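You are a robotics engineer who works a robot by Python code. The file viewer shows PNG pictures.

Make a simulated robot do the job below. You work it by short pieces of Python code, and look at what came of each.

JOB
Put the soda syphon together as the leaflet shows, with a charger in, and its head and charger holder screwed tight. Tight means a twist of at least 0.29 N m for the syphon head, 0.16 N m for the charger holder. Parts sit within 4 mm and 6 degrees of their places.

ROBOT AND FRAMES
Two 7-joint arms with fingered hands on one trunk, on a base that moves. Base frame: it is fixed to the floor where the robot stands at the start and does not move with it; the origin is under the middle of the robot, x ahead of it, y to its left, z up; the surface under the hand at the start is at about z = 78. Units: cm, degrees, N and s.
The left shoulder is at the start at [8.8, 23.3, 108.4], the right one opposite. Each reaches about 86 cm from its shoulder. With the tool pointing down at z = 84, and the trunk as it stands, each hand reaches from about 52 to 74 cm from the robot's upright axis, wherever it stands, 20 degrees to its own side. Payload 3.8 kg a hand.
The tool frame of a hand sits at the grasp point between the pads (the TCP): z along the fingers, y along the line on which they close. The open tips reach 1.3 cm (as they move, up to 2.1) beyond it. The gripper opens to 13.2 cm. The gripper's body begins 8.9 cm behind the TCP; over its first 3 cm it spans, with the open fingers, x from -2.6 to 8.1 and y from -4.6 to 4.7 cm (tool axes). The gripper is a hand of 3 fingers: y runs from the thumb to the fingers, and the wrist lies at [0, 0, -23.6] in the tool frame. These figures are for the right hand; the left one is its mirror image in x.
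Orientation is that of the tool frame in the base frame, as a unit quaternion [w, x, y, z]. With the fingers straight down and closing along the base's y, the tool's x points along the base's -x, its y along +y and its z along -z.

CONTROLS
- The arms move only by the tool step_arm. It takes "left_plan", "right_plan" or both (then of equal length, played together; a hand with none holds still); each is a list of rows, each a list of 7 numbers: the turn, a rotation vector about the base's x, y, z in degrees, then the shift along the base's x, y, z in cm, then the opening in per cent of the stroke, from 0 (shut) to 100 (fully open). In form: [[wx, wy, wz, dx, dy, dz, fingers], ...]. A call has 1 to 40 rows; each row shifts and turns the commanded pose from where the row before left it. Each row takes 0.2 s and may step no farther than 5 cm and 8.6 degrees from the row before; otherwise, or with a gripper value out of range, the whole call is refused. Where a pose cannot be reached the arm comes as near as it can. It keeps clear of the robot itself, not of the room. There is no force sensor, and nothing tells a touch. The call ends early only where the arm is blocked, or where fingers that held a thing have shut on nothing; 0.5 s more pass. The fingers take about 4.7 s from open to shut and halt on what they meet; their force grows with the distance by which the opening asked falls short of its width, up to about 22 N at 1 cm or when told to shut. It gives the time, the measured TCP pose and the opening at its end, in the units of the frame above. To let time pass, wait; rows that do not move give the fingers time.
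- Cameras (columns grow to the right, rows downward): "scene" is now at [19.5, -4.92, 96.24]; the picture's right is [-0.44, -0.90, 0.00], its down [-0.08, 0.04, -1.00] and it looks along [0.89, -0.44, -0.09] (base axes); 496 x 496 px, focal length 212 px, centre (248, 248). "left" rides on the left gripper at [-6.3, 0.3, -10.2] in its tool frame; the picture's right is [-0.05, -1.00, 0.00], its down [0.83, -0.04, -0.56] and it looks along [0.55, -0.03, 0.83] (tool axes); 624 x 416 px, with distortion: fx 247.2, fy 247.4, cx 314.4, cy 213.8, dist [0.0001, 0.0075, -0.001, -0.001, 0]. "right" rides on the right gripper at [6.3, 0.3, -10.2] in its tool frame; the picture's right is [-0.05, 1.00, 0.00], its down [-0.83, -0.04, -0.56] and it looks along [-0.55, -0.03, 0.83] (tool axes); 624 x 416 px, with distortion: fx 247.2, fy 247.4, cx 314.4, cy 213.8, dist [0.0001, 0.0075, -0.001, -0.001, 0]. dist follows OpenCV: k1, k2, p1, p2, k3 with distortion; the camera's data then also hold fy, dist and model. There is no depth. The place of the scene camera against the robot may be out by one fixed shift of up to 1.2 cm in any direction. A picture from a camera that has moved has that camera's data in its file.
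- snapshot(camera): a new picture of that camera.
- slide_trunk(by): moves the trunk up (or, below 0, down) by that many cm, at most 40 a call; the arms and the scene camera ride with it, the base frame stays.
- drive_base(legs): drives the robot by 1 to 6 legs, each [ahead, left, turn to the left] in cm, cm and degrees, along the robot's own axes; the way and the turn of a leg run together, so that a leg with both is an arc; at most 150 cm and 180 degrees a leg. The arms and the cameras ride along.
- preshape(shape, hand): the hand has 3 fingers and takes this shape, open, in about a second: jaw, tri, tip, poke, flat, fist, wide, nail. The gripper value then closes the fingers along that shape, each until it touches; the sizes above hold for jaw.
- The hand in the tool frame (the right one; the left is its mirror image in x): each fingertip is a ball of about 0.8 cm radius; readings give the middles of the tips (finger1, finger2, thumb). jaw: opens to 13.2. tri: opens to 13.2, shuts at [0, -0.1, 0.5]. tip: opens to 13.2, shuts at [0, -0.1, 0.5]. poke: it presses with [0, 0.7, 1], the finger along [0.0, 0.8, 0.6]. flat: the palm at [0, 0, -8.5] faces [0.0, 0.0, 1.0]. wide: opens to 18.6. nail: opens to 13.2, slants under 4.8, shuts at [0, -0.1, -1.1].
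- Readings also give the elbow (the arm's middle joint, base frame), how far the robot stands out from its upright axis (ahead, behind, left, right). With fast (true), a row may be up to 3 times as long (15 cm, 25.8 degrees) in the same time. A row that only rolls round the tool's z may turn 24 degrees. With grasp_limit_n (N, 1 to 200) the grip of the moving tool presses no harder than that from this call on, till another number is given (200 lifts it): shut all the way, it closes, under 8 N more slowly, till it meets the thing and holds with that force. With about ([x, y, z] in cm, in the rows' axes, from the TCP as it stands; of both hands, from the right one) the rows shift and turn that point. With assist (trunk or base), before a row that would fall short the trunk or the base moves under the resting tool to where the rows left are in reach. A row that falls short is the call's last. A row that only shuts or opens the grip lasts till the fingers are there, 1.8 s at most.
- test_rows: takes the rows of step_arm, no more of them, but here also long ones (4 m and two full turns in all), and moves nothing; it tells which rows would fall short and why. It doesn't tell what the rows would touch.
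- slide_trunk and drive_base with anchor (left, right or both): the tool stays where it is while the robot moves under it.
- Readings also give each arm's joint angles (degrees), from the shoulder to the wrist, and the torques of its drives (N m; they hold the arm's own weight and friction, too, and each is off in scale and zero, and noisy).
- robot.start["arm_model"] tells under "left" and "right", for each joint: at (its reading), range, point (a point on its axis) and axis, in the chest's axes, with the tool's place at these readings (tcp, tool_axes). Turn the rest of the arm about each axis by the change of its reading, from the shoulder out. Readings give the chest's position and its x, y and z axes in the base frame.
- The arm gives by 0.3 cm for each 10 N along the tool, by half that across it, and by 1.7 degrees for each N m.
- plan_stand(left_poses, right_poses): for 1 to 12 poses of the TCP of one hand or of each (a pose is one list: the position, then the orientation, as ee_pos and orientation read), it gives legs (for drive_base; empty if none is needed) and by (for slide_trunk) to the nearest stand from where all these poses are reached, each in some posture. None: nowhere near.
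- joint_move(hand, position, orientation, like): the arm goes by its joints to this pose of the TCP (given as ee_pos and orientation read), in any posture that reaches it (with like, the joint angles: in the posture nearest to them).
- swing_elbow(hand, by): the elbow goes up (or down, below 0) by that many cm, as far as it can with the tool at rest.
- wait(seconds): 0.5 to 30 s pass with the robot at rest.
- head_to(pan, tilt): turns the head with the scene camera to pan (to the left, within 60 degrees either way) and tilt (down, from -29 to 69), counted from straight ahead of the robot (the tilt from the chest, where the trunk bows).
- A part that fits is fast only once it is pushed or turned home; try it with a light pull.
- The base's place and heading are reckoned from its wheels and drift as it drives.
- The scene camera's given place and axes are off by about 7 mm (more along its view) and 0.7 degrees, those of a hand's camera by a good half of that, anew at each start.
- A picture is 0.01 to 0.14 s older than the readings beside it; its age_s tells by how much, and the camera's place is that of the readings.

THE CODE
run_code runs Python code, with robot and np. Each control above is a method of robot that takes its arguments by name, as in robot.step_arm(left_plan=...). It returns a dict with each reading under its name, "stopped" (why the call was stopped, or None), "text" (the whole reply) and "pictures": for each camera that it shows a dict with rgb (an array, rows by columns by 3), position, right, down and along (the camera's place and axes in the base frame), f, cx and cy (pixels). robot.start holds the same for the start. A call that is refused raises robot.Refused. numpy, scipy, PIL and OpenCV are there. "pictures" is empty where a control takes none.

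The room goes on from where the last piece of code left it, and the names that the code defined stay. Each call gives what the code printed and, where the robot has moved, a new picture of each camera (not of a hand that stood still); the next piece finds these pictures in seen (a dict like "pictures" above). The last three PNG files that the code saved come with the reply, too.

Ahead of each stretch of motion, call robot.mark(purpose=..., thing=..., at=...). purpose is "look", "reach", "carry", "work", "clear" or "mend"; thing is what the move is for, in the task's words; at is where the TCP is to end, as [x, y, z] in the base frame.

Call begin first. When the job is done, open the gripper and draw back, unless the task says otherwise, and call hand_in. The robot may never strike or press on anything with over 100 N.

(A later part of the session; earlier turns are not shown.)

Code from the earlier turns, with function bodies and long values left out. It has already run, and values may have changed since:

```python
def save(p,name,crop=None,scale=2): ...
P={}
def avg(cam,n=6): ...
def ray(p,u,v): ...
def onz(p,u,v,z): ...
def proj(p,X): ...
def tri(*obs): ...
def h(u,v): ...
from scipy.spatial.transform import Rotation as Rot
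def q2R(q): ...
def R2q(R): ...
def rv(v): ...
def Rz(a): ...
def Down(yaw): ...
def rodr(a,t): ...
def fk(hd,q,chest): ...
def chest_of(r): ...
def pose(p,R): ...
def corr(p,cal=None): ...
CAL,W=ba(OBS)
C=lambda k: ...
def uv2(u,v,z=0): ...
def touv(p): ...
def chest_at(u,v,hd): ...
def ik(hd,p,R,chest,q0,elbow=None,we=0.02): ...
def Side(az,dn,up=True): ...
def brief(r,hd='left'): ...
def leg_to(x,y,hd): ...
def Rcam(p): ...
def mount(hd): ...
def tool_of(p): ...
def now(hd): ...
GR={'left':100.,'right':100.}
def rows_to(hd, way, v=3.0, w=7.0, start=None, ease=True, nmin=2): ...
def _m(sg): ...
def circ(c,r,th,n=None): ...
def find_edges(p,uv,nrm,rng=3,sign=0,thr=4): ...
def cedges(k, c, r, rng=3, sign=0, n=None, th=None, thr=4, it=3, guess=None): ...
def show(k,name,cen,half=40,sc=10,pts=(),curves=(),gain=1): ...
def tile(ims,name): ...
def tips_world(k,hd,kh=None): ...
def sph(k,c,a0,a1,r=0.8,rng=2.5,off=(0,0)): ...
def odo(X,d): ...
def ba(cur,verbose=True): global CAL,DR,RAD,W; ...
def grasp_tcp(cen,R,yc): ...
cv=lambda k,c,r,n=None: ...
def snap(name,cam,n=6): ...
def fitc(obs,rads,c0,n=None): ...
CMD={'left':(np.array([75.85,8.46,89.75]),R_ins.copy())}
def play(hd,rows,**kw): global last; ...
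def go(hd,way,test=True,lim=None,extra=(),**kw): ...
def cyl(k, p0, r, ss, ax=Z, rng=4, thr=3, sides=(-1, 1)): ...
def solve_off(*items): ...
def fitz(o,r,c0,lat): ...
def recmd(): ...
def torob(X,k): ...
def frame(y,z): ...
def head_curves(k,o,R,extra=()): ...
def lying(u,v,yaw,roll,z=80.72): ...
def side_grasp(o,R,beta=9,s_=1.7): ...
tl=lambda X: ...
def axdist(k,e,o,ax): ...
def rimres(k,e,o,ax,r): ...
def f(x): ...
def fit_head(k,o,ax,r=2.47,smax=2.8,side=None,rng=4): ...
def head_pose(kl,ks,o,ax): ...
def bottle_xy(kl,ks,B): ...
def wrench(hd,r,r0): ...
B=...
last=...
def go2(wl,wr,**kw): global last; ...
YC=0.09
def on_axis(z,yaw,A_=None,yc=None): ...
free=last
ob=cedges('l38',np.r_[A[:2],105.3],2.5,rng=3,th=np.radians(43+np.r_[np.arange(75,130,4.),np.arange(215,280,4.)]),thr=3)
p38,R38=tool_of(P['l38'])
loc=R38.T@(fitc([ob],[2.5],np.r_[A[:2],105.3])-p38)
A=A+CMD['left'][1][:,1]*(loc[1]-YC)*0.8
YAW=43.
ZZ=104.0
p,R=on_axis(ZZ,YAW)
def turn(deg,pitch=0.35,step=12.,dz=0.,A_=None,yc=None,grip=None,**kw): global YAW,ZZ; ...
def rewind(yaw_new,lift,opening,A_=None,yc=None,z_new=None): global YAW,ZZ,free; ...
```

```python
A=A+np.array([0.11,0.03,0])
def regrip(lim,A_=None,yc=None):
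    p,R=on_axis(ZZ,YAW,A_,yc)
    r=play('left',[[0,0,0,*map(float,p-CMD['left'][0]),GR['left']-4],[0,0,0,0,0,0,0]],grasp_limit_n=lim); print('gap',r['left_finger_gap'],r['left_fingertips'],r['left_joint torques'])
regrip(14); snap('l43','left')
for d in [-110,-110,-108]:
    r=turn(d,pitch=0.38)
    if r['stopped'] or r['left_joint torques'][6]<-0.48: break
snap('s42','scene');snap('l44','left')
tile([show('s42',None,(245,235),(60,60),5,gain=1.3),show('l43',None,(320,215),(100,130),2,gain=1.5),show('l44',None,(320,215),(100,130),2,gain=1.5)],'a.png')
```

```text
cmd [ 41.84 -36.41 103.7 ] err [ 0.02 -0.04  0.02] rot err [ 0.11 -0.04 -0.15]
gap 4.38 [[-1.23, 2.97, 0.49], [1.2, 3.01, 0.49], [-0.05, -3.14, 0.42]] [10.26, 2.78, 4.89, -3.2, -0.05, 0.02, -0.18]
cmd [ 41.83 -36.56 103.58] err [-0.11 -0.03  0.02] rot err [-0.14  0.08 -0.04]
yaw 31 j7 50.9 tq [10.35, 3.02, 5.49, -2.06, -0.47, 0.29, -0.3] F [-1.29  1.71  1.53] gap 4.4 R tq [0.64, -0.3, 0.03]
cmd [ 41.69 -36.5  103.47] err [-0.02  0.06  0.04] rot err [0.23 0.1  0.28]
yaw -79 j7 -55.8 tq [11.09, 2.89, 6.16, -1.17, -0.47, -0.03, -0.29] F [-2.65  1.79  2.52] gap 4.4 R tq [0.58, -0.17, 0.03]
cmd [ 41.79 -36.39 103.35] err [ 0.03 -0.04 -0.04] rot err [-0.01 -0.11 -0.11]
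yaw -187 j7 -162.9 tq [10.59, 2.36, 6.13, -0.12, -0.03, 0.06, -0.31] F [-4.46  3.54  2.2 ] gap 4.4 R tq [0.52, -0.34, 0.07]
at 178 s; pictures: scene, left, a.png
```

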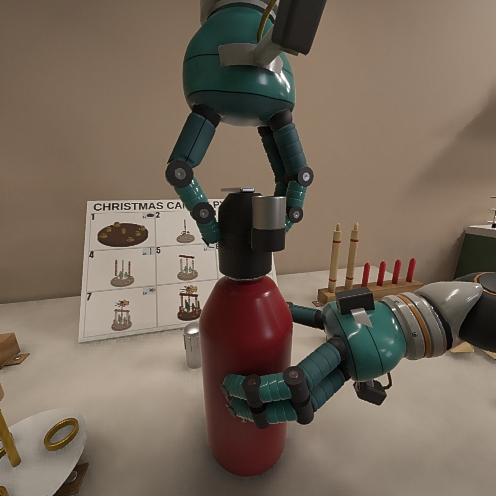

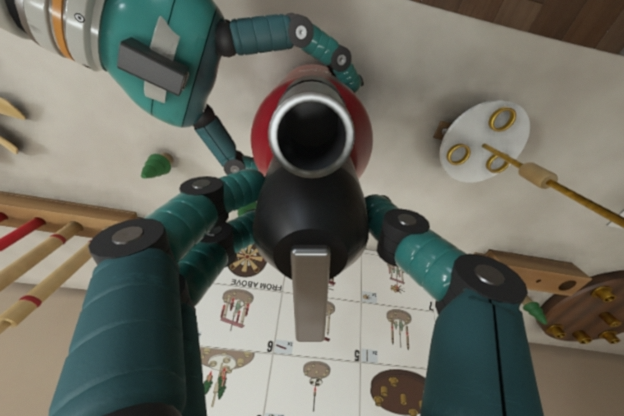

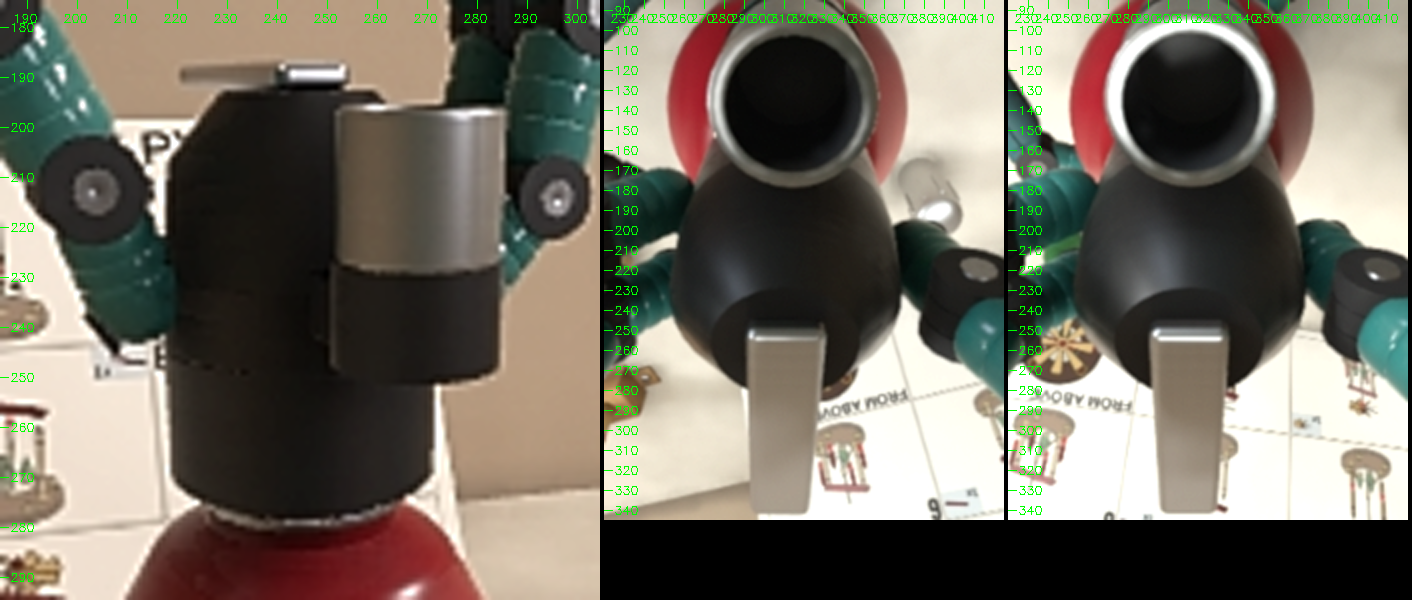

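```python
r=rewind(146,5.2,52,z_new=103.38)
regrip(14); snap('l45','left')
if not r['stopped']:
  for d in [-90,-50,-40,-40,-40,-35,-35]:
    r=turn(d,pitch=0.38,step=10)
    if r['stopped'] or r['left_joint torques'][6]<-0.43: break
snap('s43','scene');snap('l46','left')
tile([show('s43',None,(245,235),(60,60),5,gain=1.3),show('l45',None,(300,215),(120,130),2,gain=1.5),show('l46',None,(300,215),(120,130),2,gain=1.5)],'a.png')
```

```text
cmd [ 41.79 -36.39 103.35] err [ 0.01 -0.03 -0.05] rot err [-0.01 -0.11 -0.11]
cmd [ 41.83 -36.41 103.38] err [-0.02 -0.09  0.03] rot err [ 0.08 -0.14 -0.08]
stopped None t 185.5 base [6.3, -16.05, -30.8] head [2.1, 14.9]
  left ee_pos [41.81, -36.5, 103.41]
  left orientation [-0.001, 0.956, -0.293, 0.001]
  left finger_gap 6.77
  left fingertips [[-1.27, 4.18, 0.49], [1.25, 4.17, 0.5], [-0.01, -4.3, 0.4]]
  left joint angles [137.3, 36.8, -115.3, 99.3, -49.0, 60.3, 154.2]
  left joint torques [9.51, 3.74, 3.44, -3.35, -0.27, -0.05, -0.18]
  left elbow [43.53, -9.53, 140.3]
cmd [ 41.83 -36.41 103.38] err [ 0.01 -0.06  0.01] rot err [-0.03 -0.11 -0.08]
gap 4.44 [[-1.2, 2.99, 0.55], [1.18, 2.96, 0.4], [-0.07, -3.08, 0.42]] [9.82, 3.65, 4.15, -4.14, -0.12, -0.13, -0.23]
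cmd [ 41.86 -36.53 103.28] err [ 0.09 -0.06 -0.02] rot err [-0.05  0.1  -0.21]
yaw 56 j7 71.9 tq [10.27, 3.31, 5.15, -3.36, -0.3, 0.28, -0.29] F [-1.55 -0.15  3.42] gap 4.44 R tq [0.64, -0.24, 0.0]
cmd [ 41.79 -36.57 103.23] err [ 0.06 -0.17 -0.1 ] rot err [0.23 0.01 0.19]
yaw 6 j7 24.9 tq [10.43, 3.45, 5.4, -2.4, -0.51, 0.15, -0.26] F [-2.23  0.61  3.18] gap 4.44 R tq [0.62, -0.16, 0.07]
cmd [ 41.73 -36.56 103.19] err [-0.02 -0.08 -0.04] rot err [0.18 0.19 0.17]
yaw -34 j7 -13.5 tq [10.5, 3.71, 5.76, -1.89, -0.53, 0.1, -0.28] F [-2.51  1.37  3.7 ] gap 4.44 R tq [0.61, -0.11, 0.04]
cmd [ 41.7  -36.51 103.15] err [ 0.01 -0.07 -0.03] rot err [0.16 0.02 0.17]
yaw -74 j7 -52.1 tq [11.32, 3.8, 6.32, -1.67, -0.48, -0.05, -0.22] F [-3.14  1.38  5.28] gap 4.42 R tq [0.47, -0.12, 0.08]
cmd [ 41.7  -36.45 103.11] err [ 0.01 -0.11 -0.03] rot err [ 0.    0.41 -0.08]
yaw -114 j7 -91.5 tq [11.55, 3.32, 7.12, -1.04, -0.34, -0.36, -0.31] F [-4.47  1.09  6.02] gap 4.47 R tq [0.55, -0.18, 0.02]
cmd [ 41.74 -36.41 103.07] err [-0.02 -0.07  0.02] rot err [0.19 0.17 0.32]
yaw -149 j7 -125.8 tq [11.53, 2.72, 7.14, -1.53, -0.28, -0.37, -0.28] F [-4.45 -0.09  6.15] gap 4.48 R tq [0.64, 0.13, 0.05]
cmd [ 41.79 -36.39 103.03] err [ 0.12 -0.09  0.05] rot err [ 0.11 -0.23  0.33]
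yaw -184 j7 -160.2 tq [12.02, 3.3, 7.06, -0.49, -0.18, -0.35, -0.21] F [-5.26  1.96  6.75] gap 4.48 R tq [0.58, 0.01, 0.1]
at 200 s; pictures: scene, left, a.png
```

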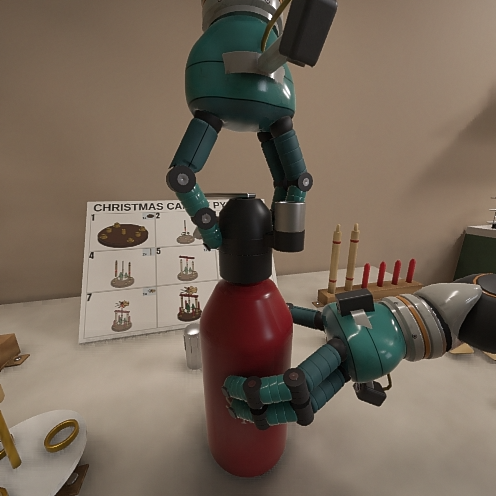

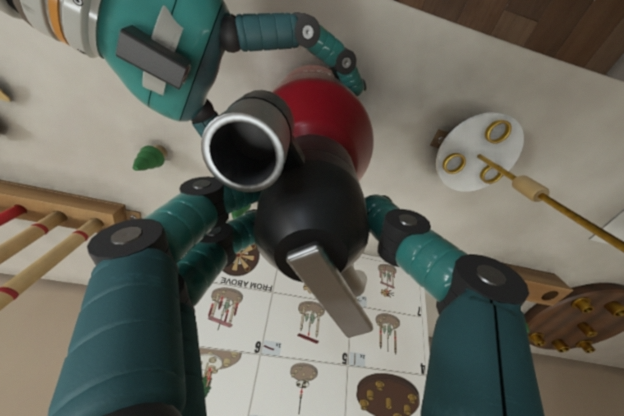

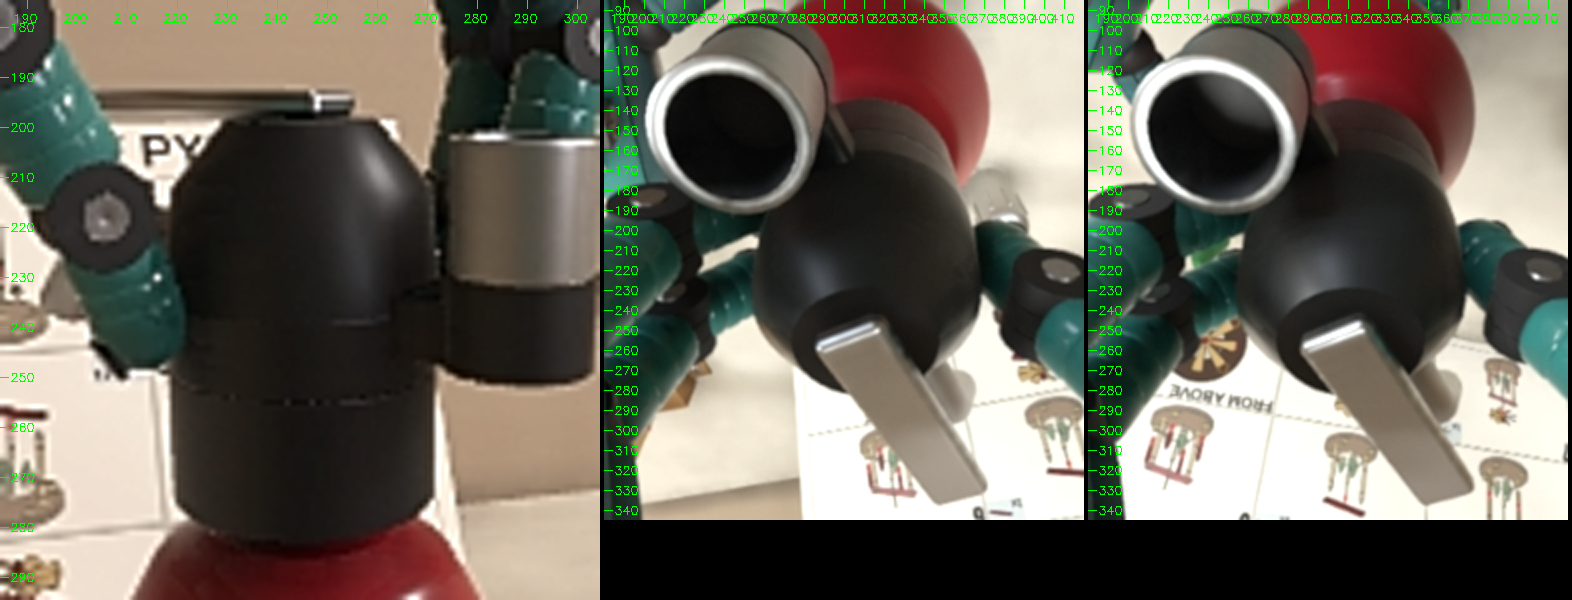

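```python
r=rewind(50,5.2,52,z_new=103.0)
regrip(16); snap('l47','left')
if not r['stopped']:
  for d in [-40,-35,-35,-30,-30,-30,-30]:
    r=turn(d,pitch=0.45,step=10)
    if r['stopped'] or r['left_joint torques'][6]<-0.41: break
snap('s44','scene');snap('l48','left')
tile([show('s44',None,(245,235),(60,60),5,gain=1.3),show('l47',None,(320,215),(120,130),2,gain=1.5),show('l48',None,(320,215),(120,130),2,gain=1.5)],'a.png')
```

```text
cmd [ 41.79 -36.39 103.03] err [-0.11 -0.11  0.18] rot err [-0.01 -0.23  0.33]
cmd [ 41.85 -36.54 103.  ] err [0.05 0.01 0.22] rot err [-0.26  0.01 -0.1 ]
stopped None t 206.6 base [6.3, -16.05, -30.8] head [2.1, 14.9]
  left ee_pos [41.9, -36.53, 103.22]
  left orientation [-0.001, -0.422, 0.907, -0.002]
  left finger_gap 6.7
  left fingertips [[-1.23, 4.11, 0.47], [1.14, 4.2, 0.54], [-0.07, -4.28, 0.3]]
  left joint angles [130.0, 39.4, -105.7, 99.5, -57.5, 66.5, 63.8]
  left joint torques [10.06, 3.48, 4.42, -2.58, -0.23, 0.01, -0.18]
  left elbow [46.14, -8.7, 136.82]
cmd [ 41.85 -36.54 103.  ] err [0.05 0.01 0.22] rot err [-0.15  0.06 -0.1 ]
gap 4.39 [[-1.16, 3.03, 0.5], [1.15, 3.06, 0.45], [-0.05, -2.98, 0.42]] [10.34, 2.88, 4.69, -1.96, 0.09, 0.17, -0.21]
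cmd [ 41.8  -36.57 102.95] err [0.03 0.03 0.06] rot err [-0.01  0.11 -0.13]
yaw 10 j7 26.3 tq [9.75, 2.69, 4.71, -2.27, 0.07, 0.34, -0.31] F [-1.24  0.53  0.36] gap 4.37 R tq [0.58, -0.26, 0.11]
cmd [ 41.74 -36.57 102.91] err [-0.01 -0.    0.05] rot err [ 0.09 -0.14  0.18]
yaw -25 j7 -6.2 tq [10.16, 3.04, 5.19, -2.65, -0.27, 0.27, -0.28] F [-0.56 -0.17  1.41] gap 4.37 R tq [0.69, -0.1, 0.01]
cmd [ 41.7  -36.53 102.86] err [-0.13 -0.18  0.1 ] rot err [ 0.04 -0.16 -0.  ]
yaw -60 j7 -39.7 tq [10.48, 3.04, 5.56, -2.1, -0.54, 0.17, -0.25] F [-1.11 -0.15  1.56] gap 4.36 R tq [0.6, -0.11, 0.07]
cmd [ 41.69 -36.48 102.83] err [-0.12  0.1   0.11] rot err [-0.08 -0.24 -0.24]
yaw -90 j7 -69.0 tq [10.64, 3.77, 5.49, -1.78, -0.55, -0.01, -0.23] F [-0.77  0.66  1.61] gap 4.36 R tq [0.55, -0.21, 0.03]
cmd [ 41.7  -36.44 102.79] err [-0.13  0.05  0.16] rot err [-0.  0.  0.]
yaw -120 j7 -98.1 tq [10.58, 2.99, 5.92, -2.03, -0.55, 0.06, -0.3] F [-1.18 -0.38  2.05] gap 4.36 R tq [0.61, -0.07, 0.04]
cmd [ 41.74 -36.41 102.75] err [-0.13  0.06  0.17] rot err [-0.11 -0.03  0.13]
yaw -150 j7 -127.3 tq [10.81, 3.49, 5.83, -1.38, -0.42, -0.19, -0.32] F [-1.54  0.59  1.91] gap 4.36 R tq [0.54, -0.02, 0.11]
cmd [ 41.78 -36.39 102.71] err [ 0.1  -0.01  0.13] rot err [-0.11 -0.34  0.69]
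yaw -180 j7 -156.1 tq [10.46, 1.95, 6.35, 1.23, 0.31, -0.35, -0.78] F [-5.85  2.84  1.33] gap 4.3 R tq [0.41, -0.07, 0.07]
at 217 s; pictures: scene, left, a.png
```

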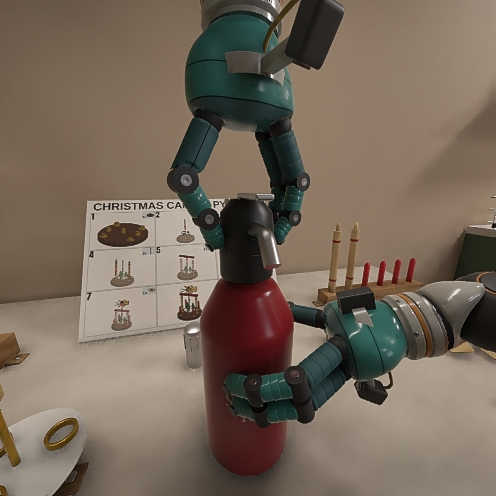

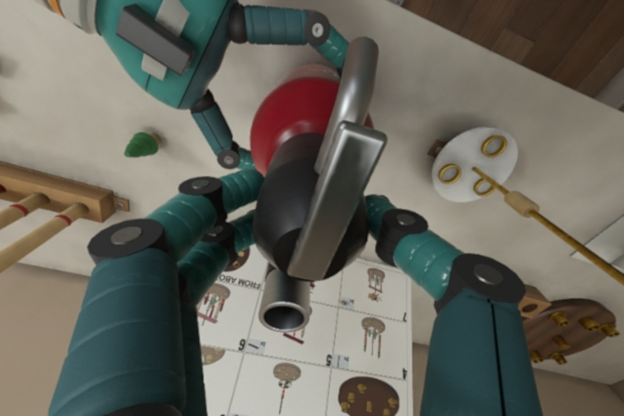

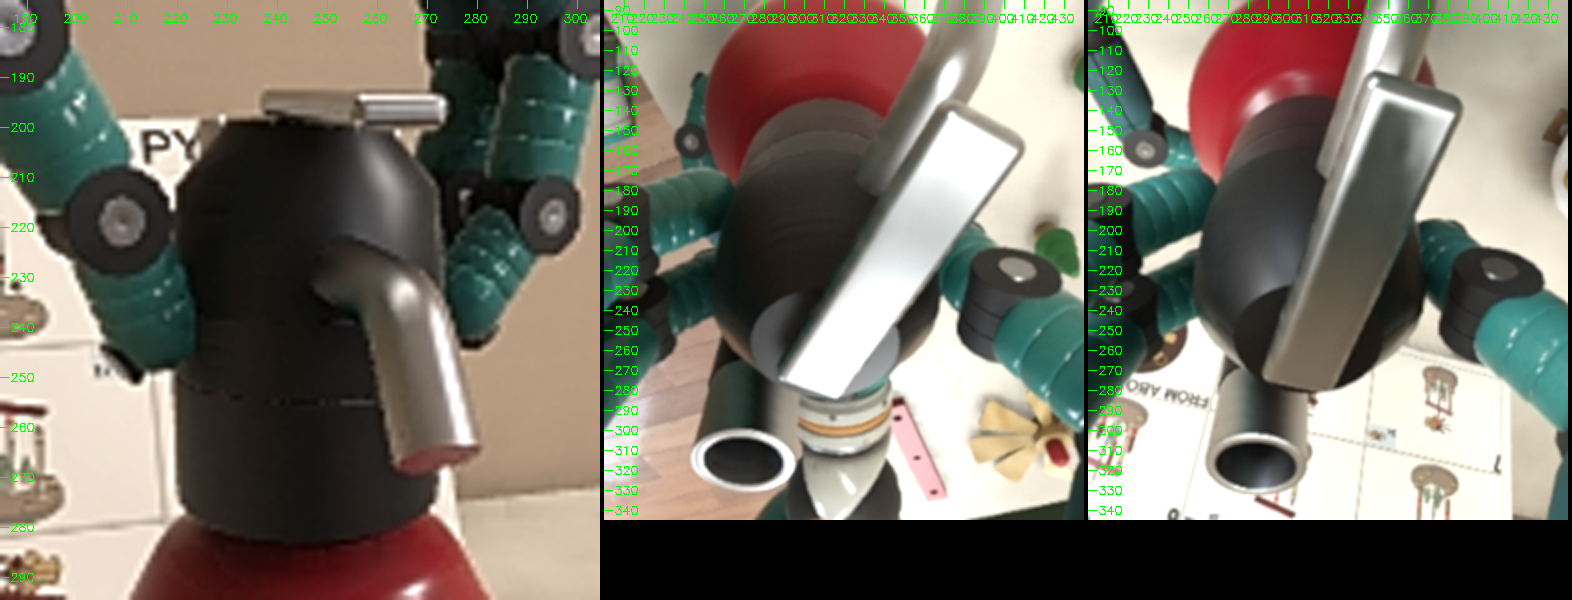

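```python
r=robot.wait(seconds=0.5); print(r['left_joint torques'],r['right_fingertips'],r['right_finger_gap']); last=r
robot.mark(purpose='clear',thing='syphon head',at=[41.8,-36.4,111])
play('left',[[0,0,0,0,0,0,52]]); print('free',last['left_joint torques'])
go('left',[(CMD['left'][0]+[0,0,7.5],None,None)],v=1.6); print('free',last['left_joint torques'],last['right_fingertips'])
snap('s45','scene');snap('l49','left');snap('r7','right')
tile([show(k,None,(248,330),(55,150),3,gain=1.3) for k in ['s37','s43','s44','s45']],'a.png')
tile([show(k,None,(312,208),(160,208),2,gain=1.3) for k in ['r6','r7']],'b.png')
```

```text
[10.82, 1.58, 6.1, 0.8, 0.37, -0.25, -0.77] [[1.13, 5.26, 0.65], [-1.15, 5.33, 0.53], [0.0, -5.3, 0.49]] 8.8
cmd [ 41.78 -36.39 102.71] err [ 0.02 -0.19  0.09] rot err [ 0.   -0.23  0.  ]
free [10.52, 3.35, 5.76, -1.01, -0.2, 0.06, -0.22]
cmd [ 41.78 -36.39 110.21] err [-0.08  0.    0.13] rot err [-0.11 -0.23  0.  ]
stopped None t 220.4 base [6.3, -16.05, -30.8] head [2.1, 14.9]
  left ee_pos [41.7, -36.39, 110.34]
  left orientation [0.001, 1.0, 0.0, 0.002]
  left finger_gap 6.85
  left fingertips [[-1.3, 4.24, 0.52], [1.19, 4.22, 0.48], [0.03, -4.29, 0.35]]
  left joint angles [115.2, 41.3, -74.8, 95.4, -69.3, 92.9, -159.4]
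  left joint torques [10.52, 3.14, 5.46, -1.87, -0.16, 0.08, -0.26]
  left elbow [49.35, -7.59, 131.37]
free [10.52, 3.14, 5.46, -1.87, -0.16, 0.08, -0.26] [[1.13, 5.26, 0.65], [-1.15, 5.33, 0.53], [0.0, -5.3, 0.49]]
at 220 s; pictures: scene, left, a.png, b.png
```

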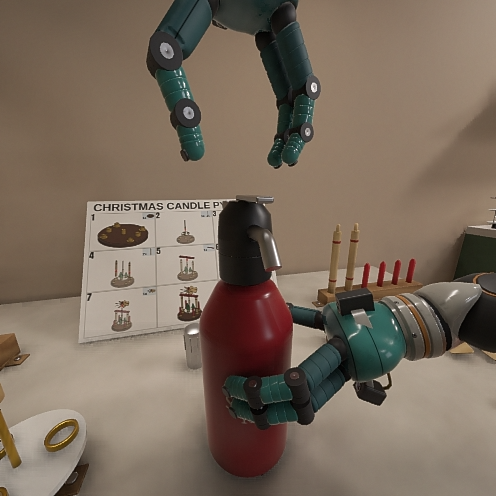

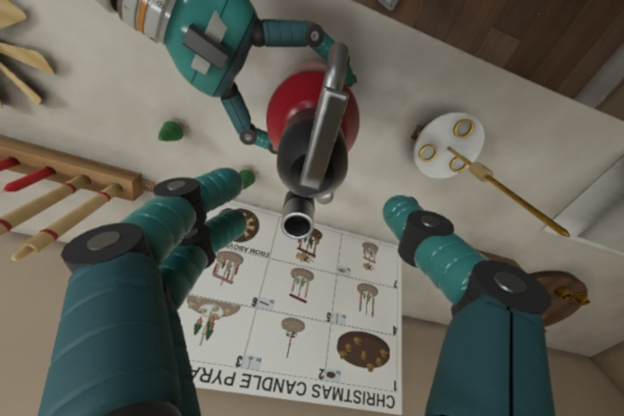

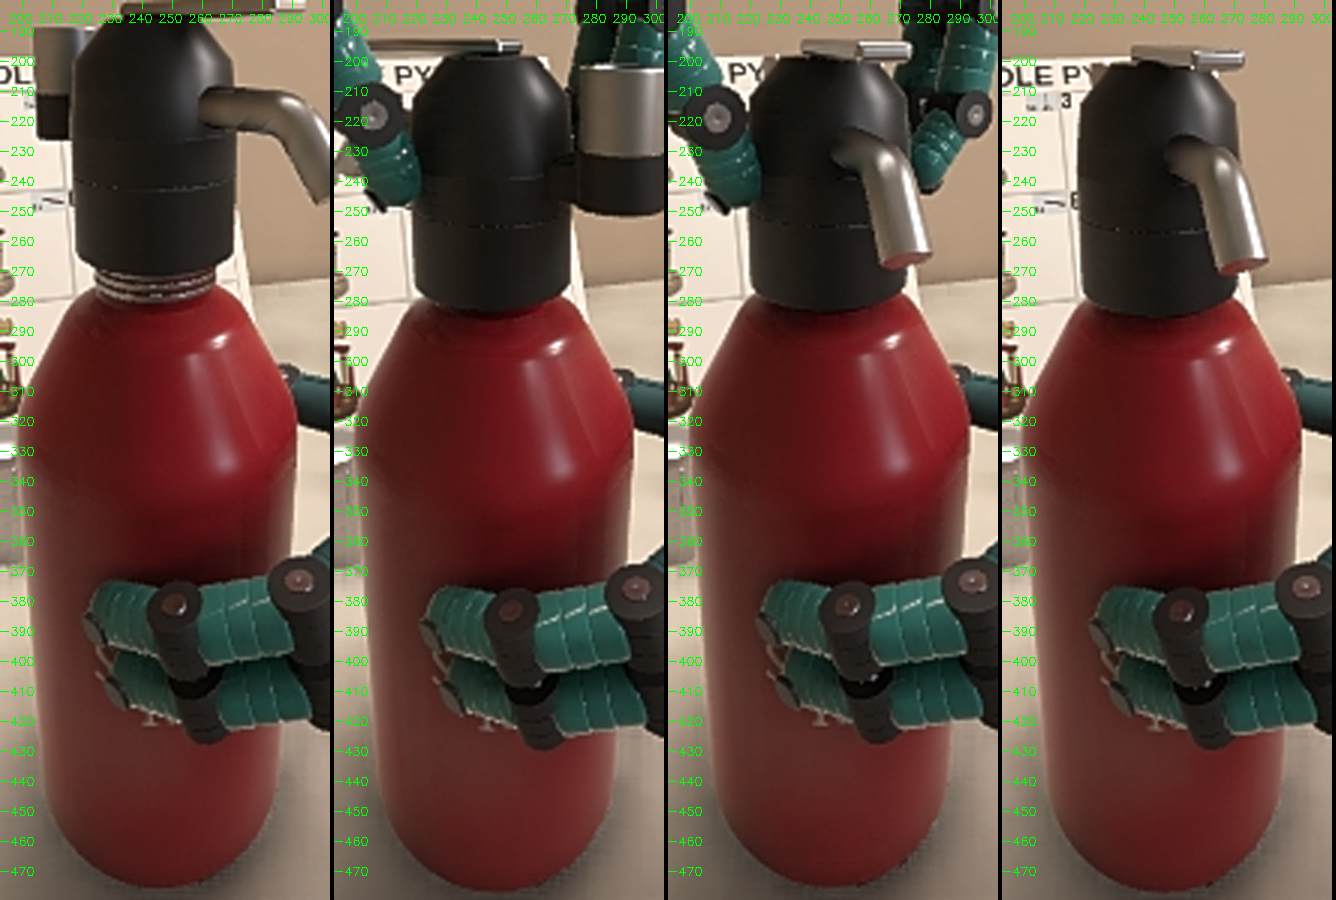

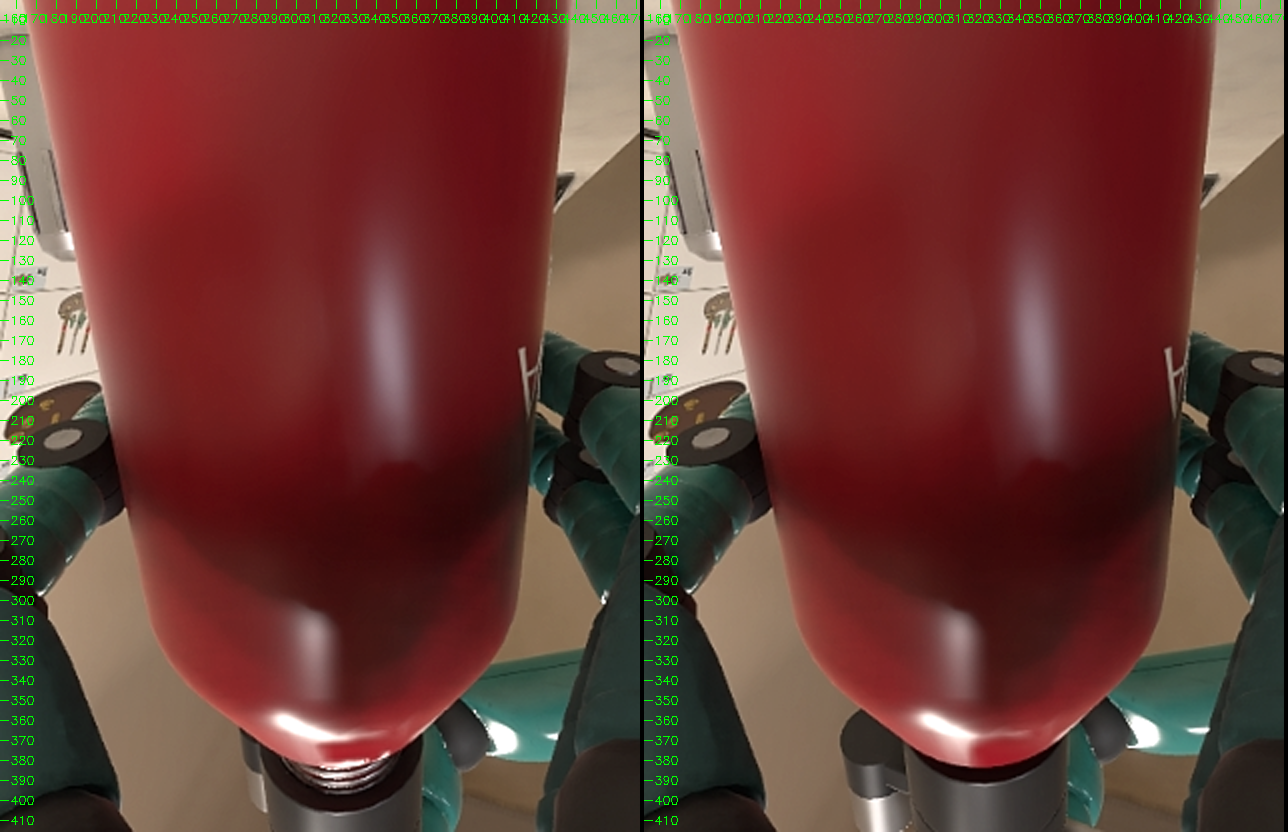

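```python
S0=np.r_[(A+Rz(-16)@[4.35,0,0])[:2],105.3]
so={k:cedges(k,S0,0.93,sign=1,guess=g,rng=2.5) for k,g in [('l49',(296.5,224.5)),('l48',(283.5,317.5))]}
Sx,e=tri(*[(C(k),*o['cen']) for k,o in so.items()]); print(Sx,e)
for r_ in [.9,.95,1.0]: print(r_,[fitc([o],[r_],S0) for o in so.values()])
robot.mark(purpose='reach',thing='charger',at=[72.1,-3.1,84.4])
Cg=W['chg']+[0.1,0.4,0]
last=robot.head_to(pan=42,tilt=15)
go('left',[(uv2(56,-10,112),Down(-150),45),(uv2(68.5,13,104),Down(-100),35),(Cg+[0,0,8],Down(-90),30)],v=2.5)
snap('s46','scene');snap('l50','left')
tile([show('s46',None,proj(C('s46'),Cg+[0,0,4]),(40,45),8,[proj(C('s46'),Cg)],gain=1.2),show('l50',None,(314,150),(60,60),6,[proj(C('l50'),Cg)],gain=1.2)],'a.png')
```

```text
l49 shift [3.25 2.02] r 0.968 n 48 rms 0.1
l48 shift [3.14 3.13] r 0.974 n 46 rms 0.24
[ 46.05 -37.48 105.41] [0.04, 0.04]
0.9 [array([ 45.27, -37.38, 106.47]), array([ 45.21, -37.45, 105.95])]
0.95 [array([ 45.84, -37.42, 105.7 ]), array([ 45.77, -37.5 , 105.59])]
1.0 [array([ 46.41, -37.46, 104.94]), array([ 46.33, -37.54, 105.22])]
cmd [72.11 -3.11 93.36] err [-0.    0.01  0.24] rot err [ 0.08  0.08 -0.32]
stopped None t 227.0 base [6.3, -16.05, -30.8] head [42.0, 15.0]
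  left ee_pos [72.11, -3.1, 93.6]
  left orientation [-0.001, 0.709, 0.705, 0.0]
  left finger_gap 4.05
  left fingertips [[-1.17, 2.82, 0.5], [1.19, 2.79, 0.5], [0.05, -2.89, 0.39]]
  left joint angles [89.1, 81.0, -89.2, 80.4, -76.6, 75.9, -133.2]
  left joint torques [8.77, 4.28, 5.39, -0.42, -0.26, -0.06, -0.24]
  left elbow [50.31, 16.18, 123.92]
at 227 s; pictures: scene, left, a.png
```

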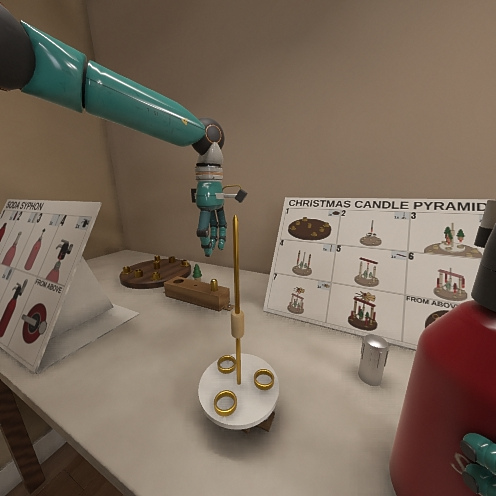

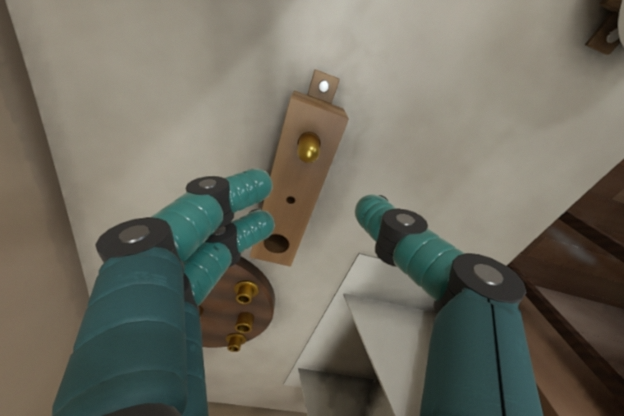

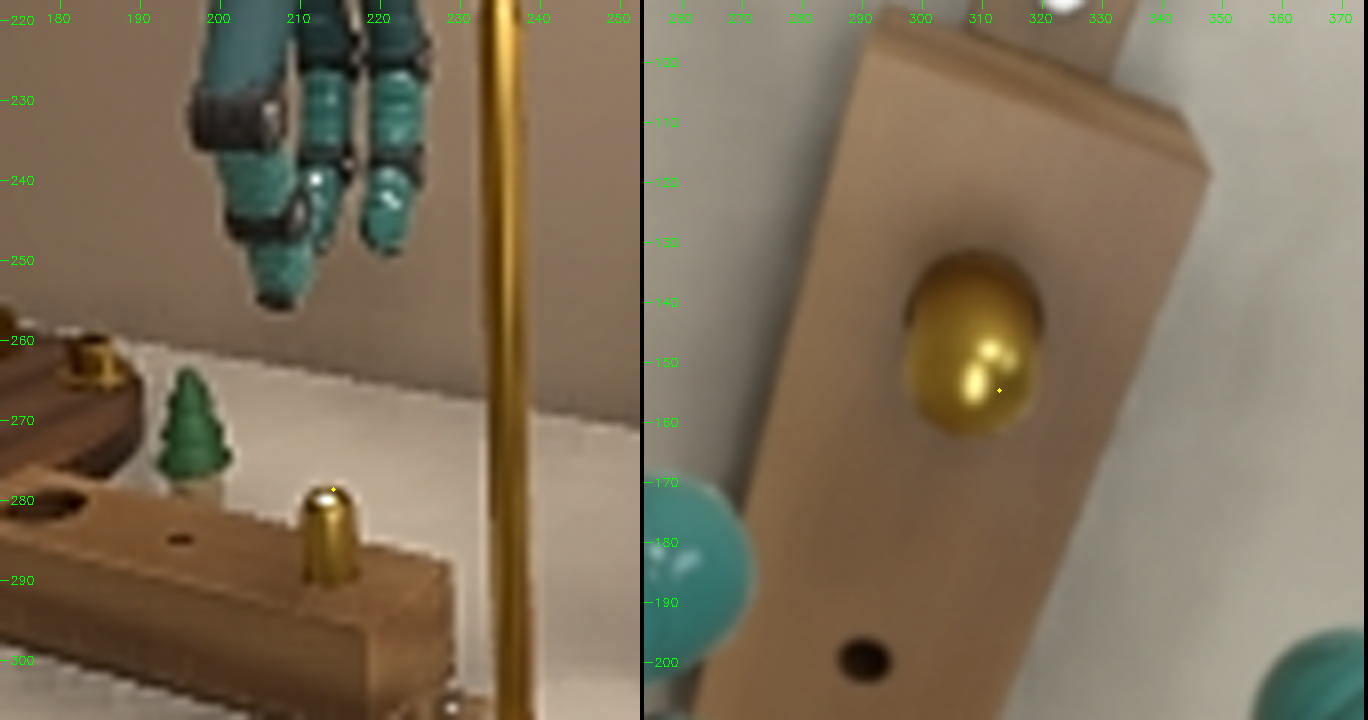

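```python
Dm,e=tri((C('l50'),308.3,151.5),(C('s46'),213.4,281.6)); p50,R50=tool_of(P['l50']); print(Dm,e,p50-CMD['left'][0])
Rc_=Down(-90); Dc=Dm-(p50-CMD['left'][0])*np.array([1,1,0])
g_c=grasp_tcp(np.r_[Dc[:2],Dm[2]-0.55],Rc_,0.27)
go('left',[(g_c+[0,0,4],Rc_,28),(g_c,Rc_,28)],v=1.0)
snap('s47','scene');snap('l51','left')
tile([show('s47',None,proj(C('s47'),Cg+[0,0,2]),(35,40),9,gain=1.2),show('l51',None,(314,200),(70,60),6,[proj(C('l51'),Dm)],gain=1.2)],'a.png')
```

```text
[72.44 -2.85 84.37] [0.12, 0.12] [-0.04 -0.11  0.1 ]
cmd [72.21 -2.74 84.28] err [-0.06 -0.07  0.16] rot err [ 0.08 -0.08 -0.32]
stopped None t 229.7 base [6.3, -16.05, -30.8] head [42.0, 15.0]
  left ee_pos [72.15, -2.81, 84.44]
  left orientation [0.0, 0.709, 0.705, 0.001]
  left finger_gap 3.77
  left fingertips [[-1.14, 2.56, 0.49], [1.17, 2.6, 0.53], [0.06, -2.79, 0.38]]
  left joint angles [80.9, 75.6, -92.2, 76.2, -77.9, 65.3, -134.4]
  left joint torques [8.85, 5.39, 4.92, -0.35, -0.22, -0.06, -0.26]
  left elbow [51.02, 14.76, 119.97]
at 230 s; pictures: scene, left, a.png
```

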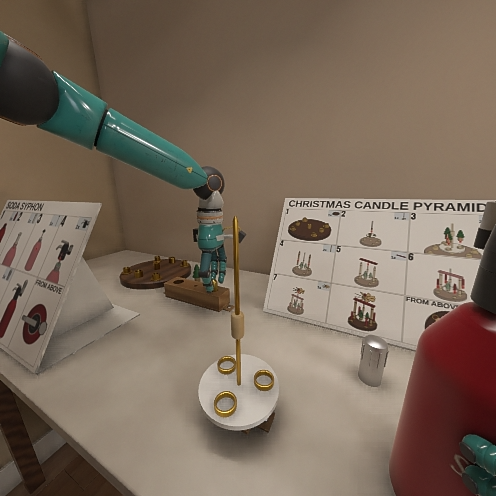

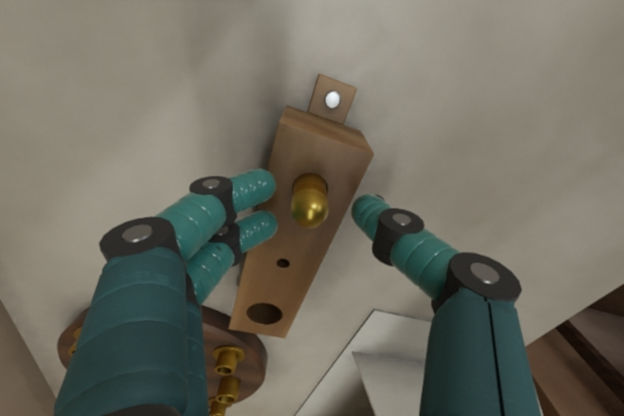

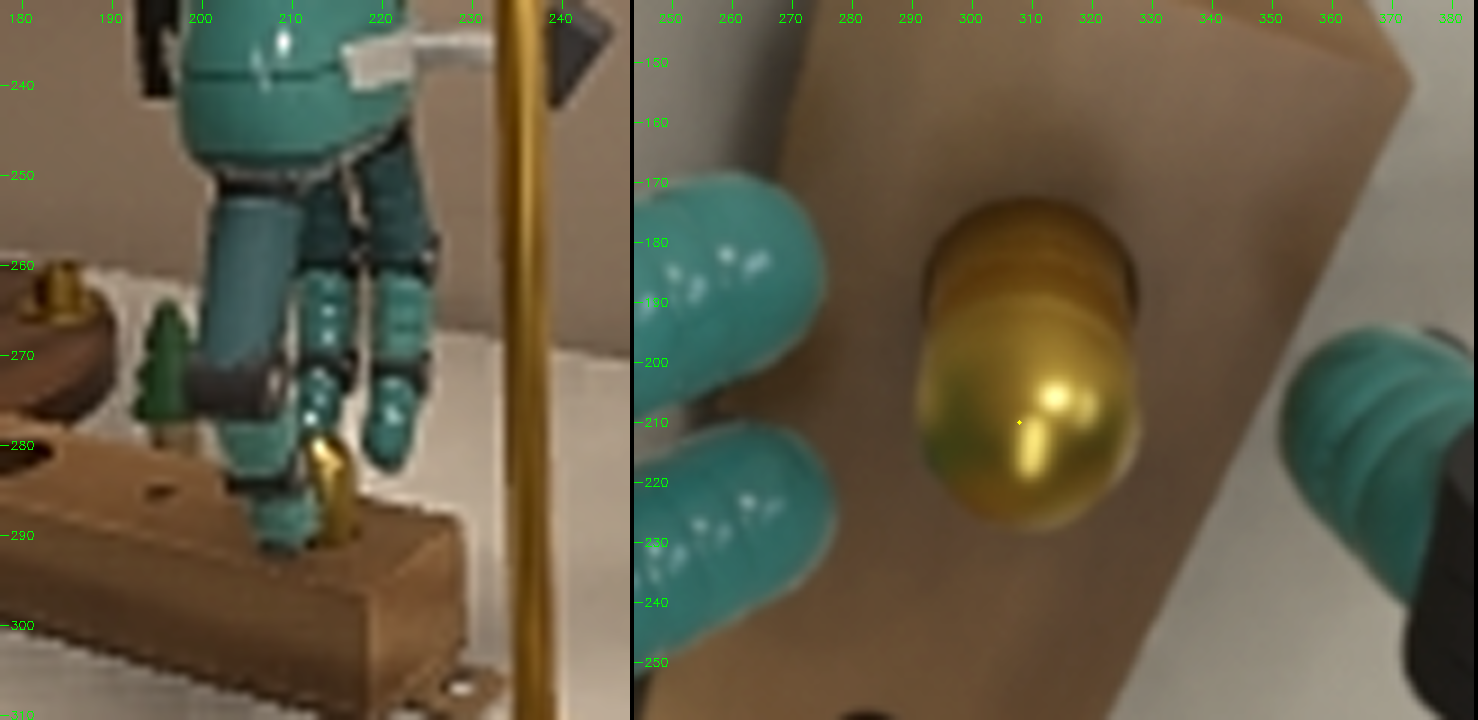

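```python
g_c=CMD['left'][0]+Rc_@np.array([0,-0.04,0.2])
r=go('left',[(g_c,Rc_,22)],v=0.3,ease=False,lim=8,extra=[[0,0,0,0,0,0,0]])
snap('l52','left')
if 0.7<last['left_finger_gap']<1.6:
    robot.mark(purpose='carry',thing='charger',at=[46,-37.5,108])
    go('left',[(g_c+[0,0,6],None,None)],v=1.1)
snap('s48','scene');snap('l53','left')
tile([show('s48',None,proj(C('s48'),Cg+[0,0,2]),(25,40),9,gain=1.2),show('l52',None,(314,190),(45,60),6,gain=1.2),show('l53',None,(314,190),(45,60),6,gain=1.2)],'a.png')
```

```text
cmd [72.17 -2.74 84.08] err [-0.17 -0.11  0.16] rot err [ 0.08 -0.08 -0.32]
stopped None t 232.0 base [6.3, -16.05, -30.8] head [42.0, 15.0]
  left ee_pos [72.0, -2.85, 84.24]
  left orientation [0.0, 0.709, 0.705, 0.001]
  left finger_gap 0.95
  left fingertips [[-1.27, 1.36, 0.52], [1.19, 1.05, 0.5], [-0.04, -1.27, 0.43]]
  left joint angles [80.6, 75.6, -92.3, 76.4, -78.1, 65.0, -134.2]
  left joint torques [9.34, 5.07, 5.02, -0.71, -0.18, 0.05, -0.21]
  left elbow [51.02, 14.76, 119.97]
cmd [72.17 -2.74 90.08] err [ 0.09 -0.09  0.12] rot err [ 0.08 -0.08 -0.32]
stopped None t 234.0 base [6.3, -16.05, -30.8] head [42.0, 15.0]
  left ee_pos [72.26, -2.83, 90.2]
  left orientation [0.0, 0.709, 0.705, 0.001]
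  left finger_gap 0.88
  left fingertips [[-1.27, 1.36, 0.52], [1.19, 1.05, 0.5], [0.07, -1.2, 0.36]]
  left joint angles [85.5, 79.5, -90.0, 79.4, -77.3, 71.9, -133.7]
  left joint torques [9.52, 4.73, 5.39, -0.47, -0.2, 0.07, -0.16]
  left elbow [50.45, 15.85, 122.65]
at 234 s; pictures: scene, left, a.png
```

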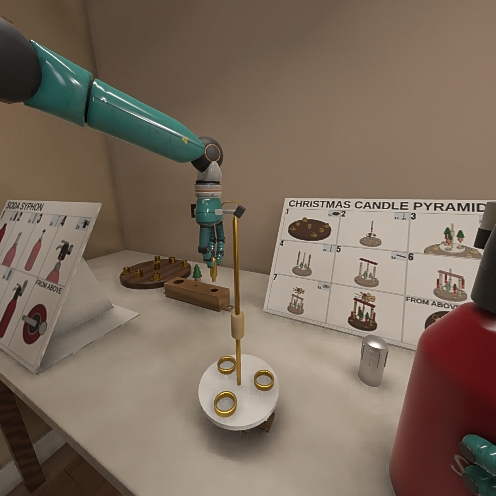

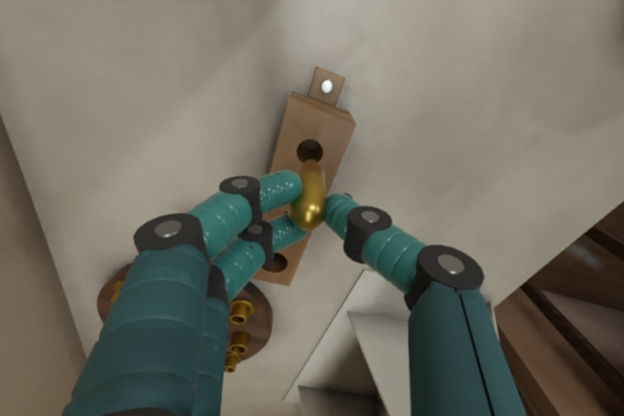

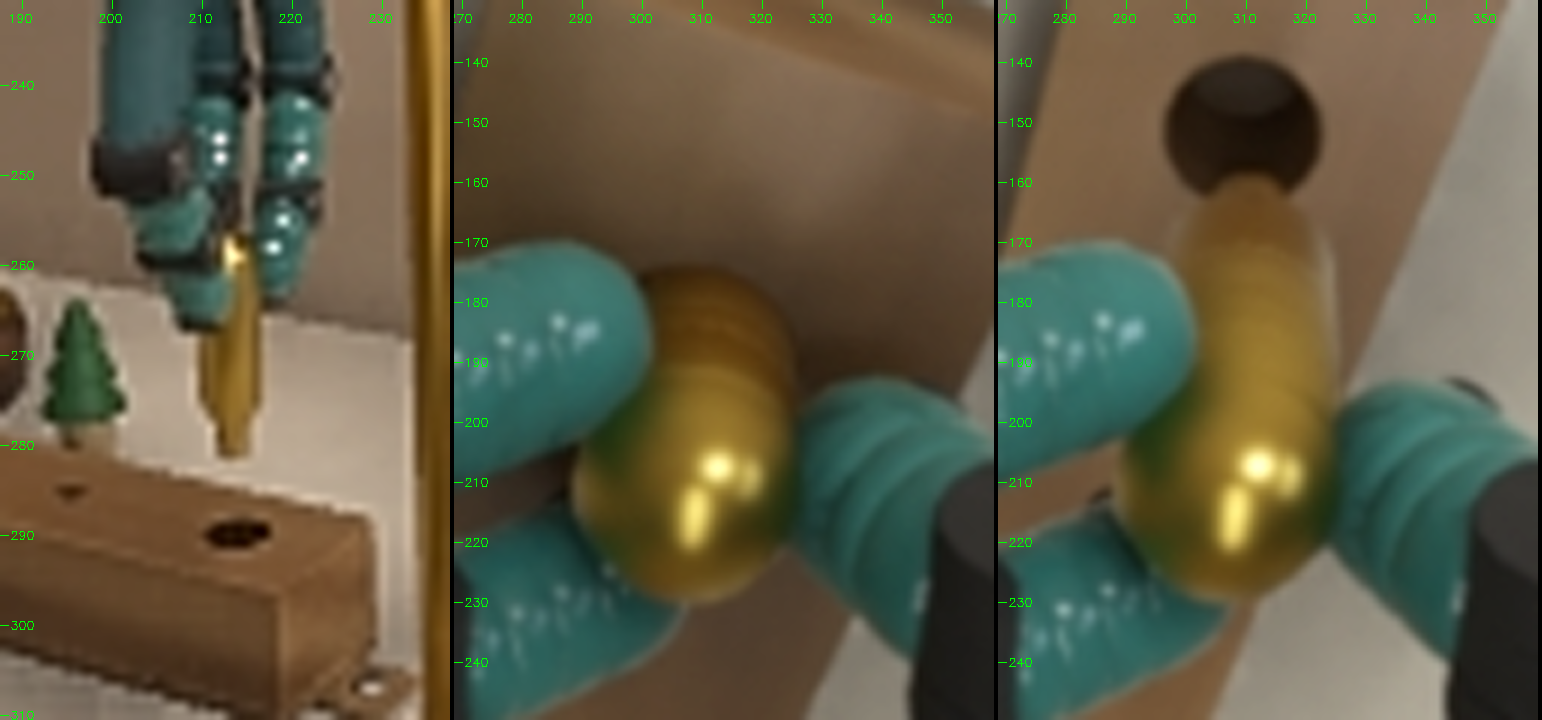

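```python
Sx=np.array([46.04,-37.46,105.41]); Rk=Down(-118)
pk=np.r_[Sx[:2],112.7]-Rk@np.array([-0.1,0.3,0])
go('left',[(g_c+[-1,-1,18],None,None),(uv2(64,0,114),Down(-105),None),(pk+uv2(1.5,4,2),Rk,None),(pk,Rk,None)],v=2.5)
last=robot.head_to(pan=2,tilt=-3)
snap('s49','scene');snap('l54','left')
tile([show('s49',None,proj(C('s49'),Sx+[0,0,4]),(40,55),8,gain=1.2,curves=[cv('s49',Sx,1.15)]),show('l54',None,(314,180),(50,55),8,gain=1.2,curves=[cv('l54',Sx,.97)])],'a.png')
```

```text
cmd [ 45.82 -37.23 112.7 ] err [ 0.01 -0.06  0.1 ] rot err [0.14 0.22 0.26]
stopped None t 239.7 base [6.3, -16.05, -30.8] head [42.0, 15.0]
  left ee_pos [45.83, -37.29, 112.8]
  left orientation [-0.002, 0.856, 0.517, -0.001]
  left finger_gap 0.88
  left fingertips [[-1.27, 1.36, 0.52], [1.19, 1.05, 0.5], [0.07, -1.2, 0.36]]
  left joint angles [119.3, 41.4, -78.9, 85.2, -66.1, 94.3, -106.9]
  left joint torques [10.82, 3.6, 5.39, -1.65, -0.28, -0.05, -0.17]
  left elbow [48.9, -7.81, 132.84]
at 241 s; pictures: scene, left, a.png
```

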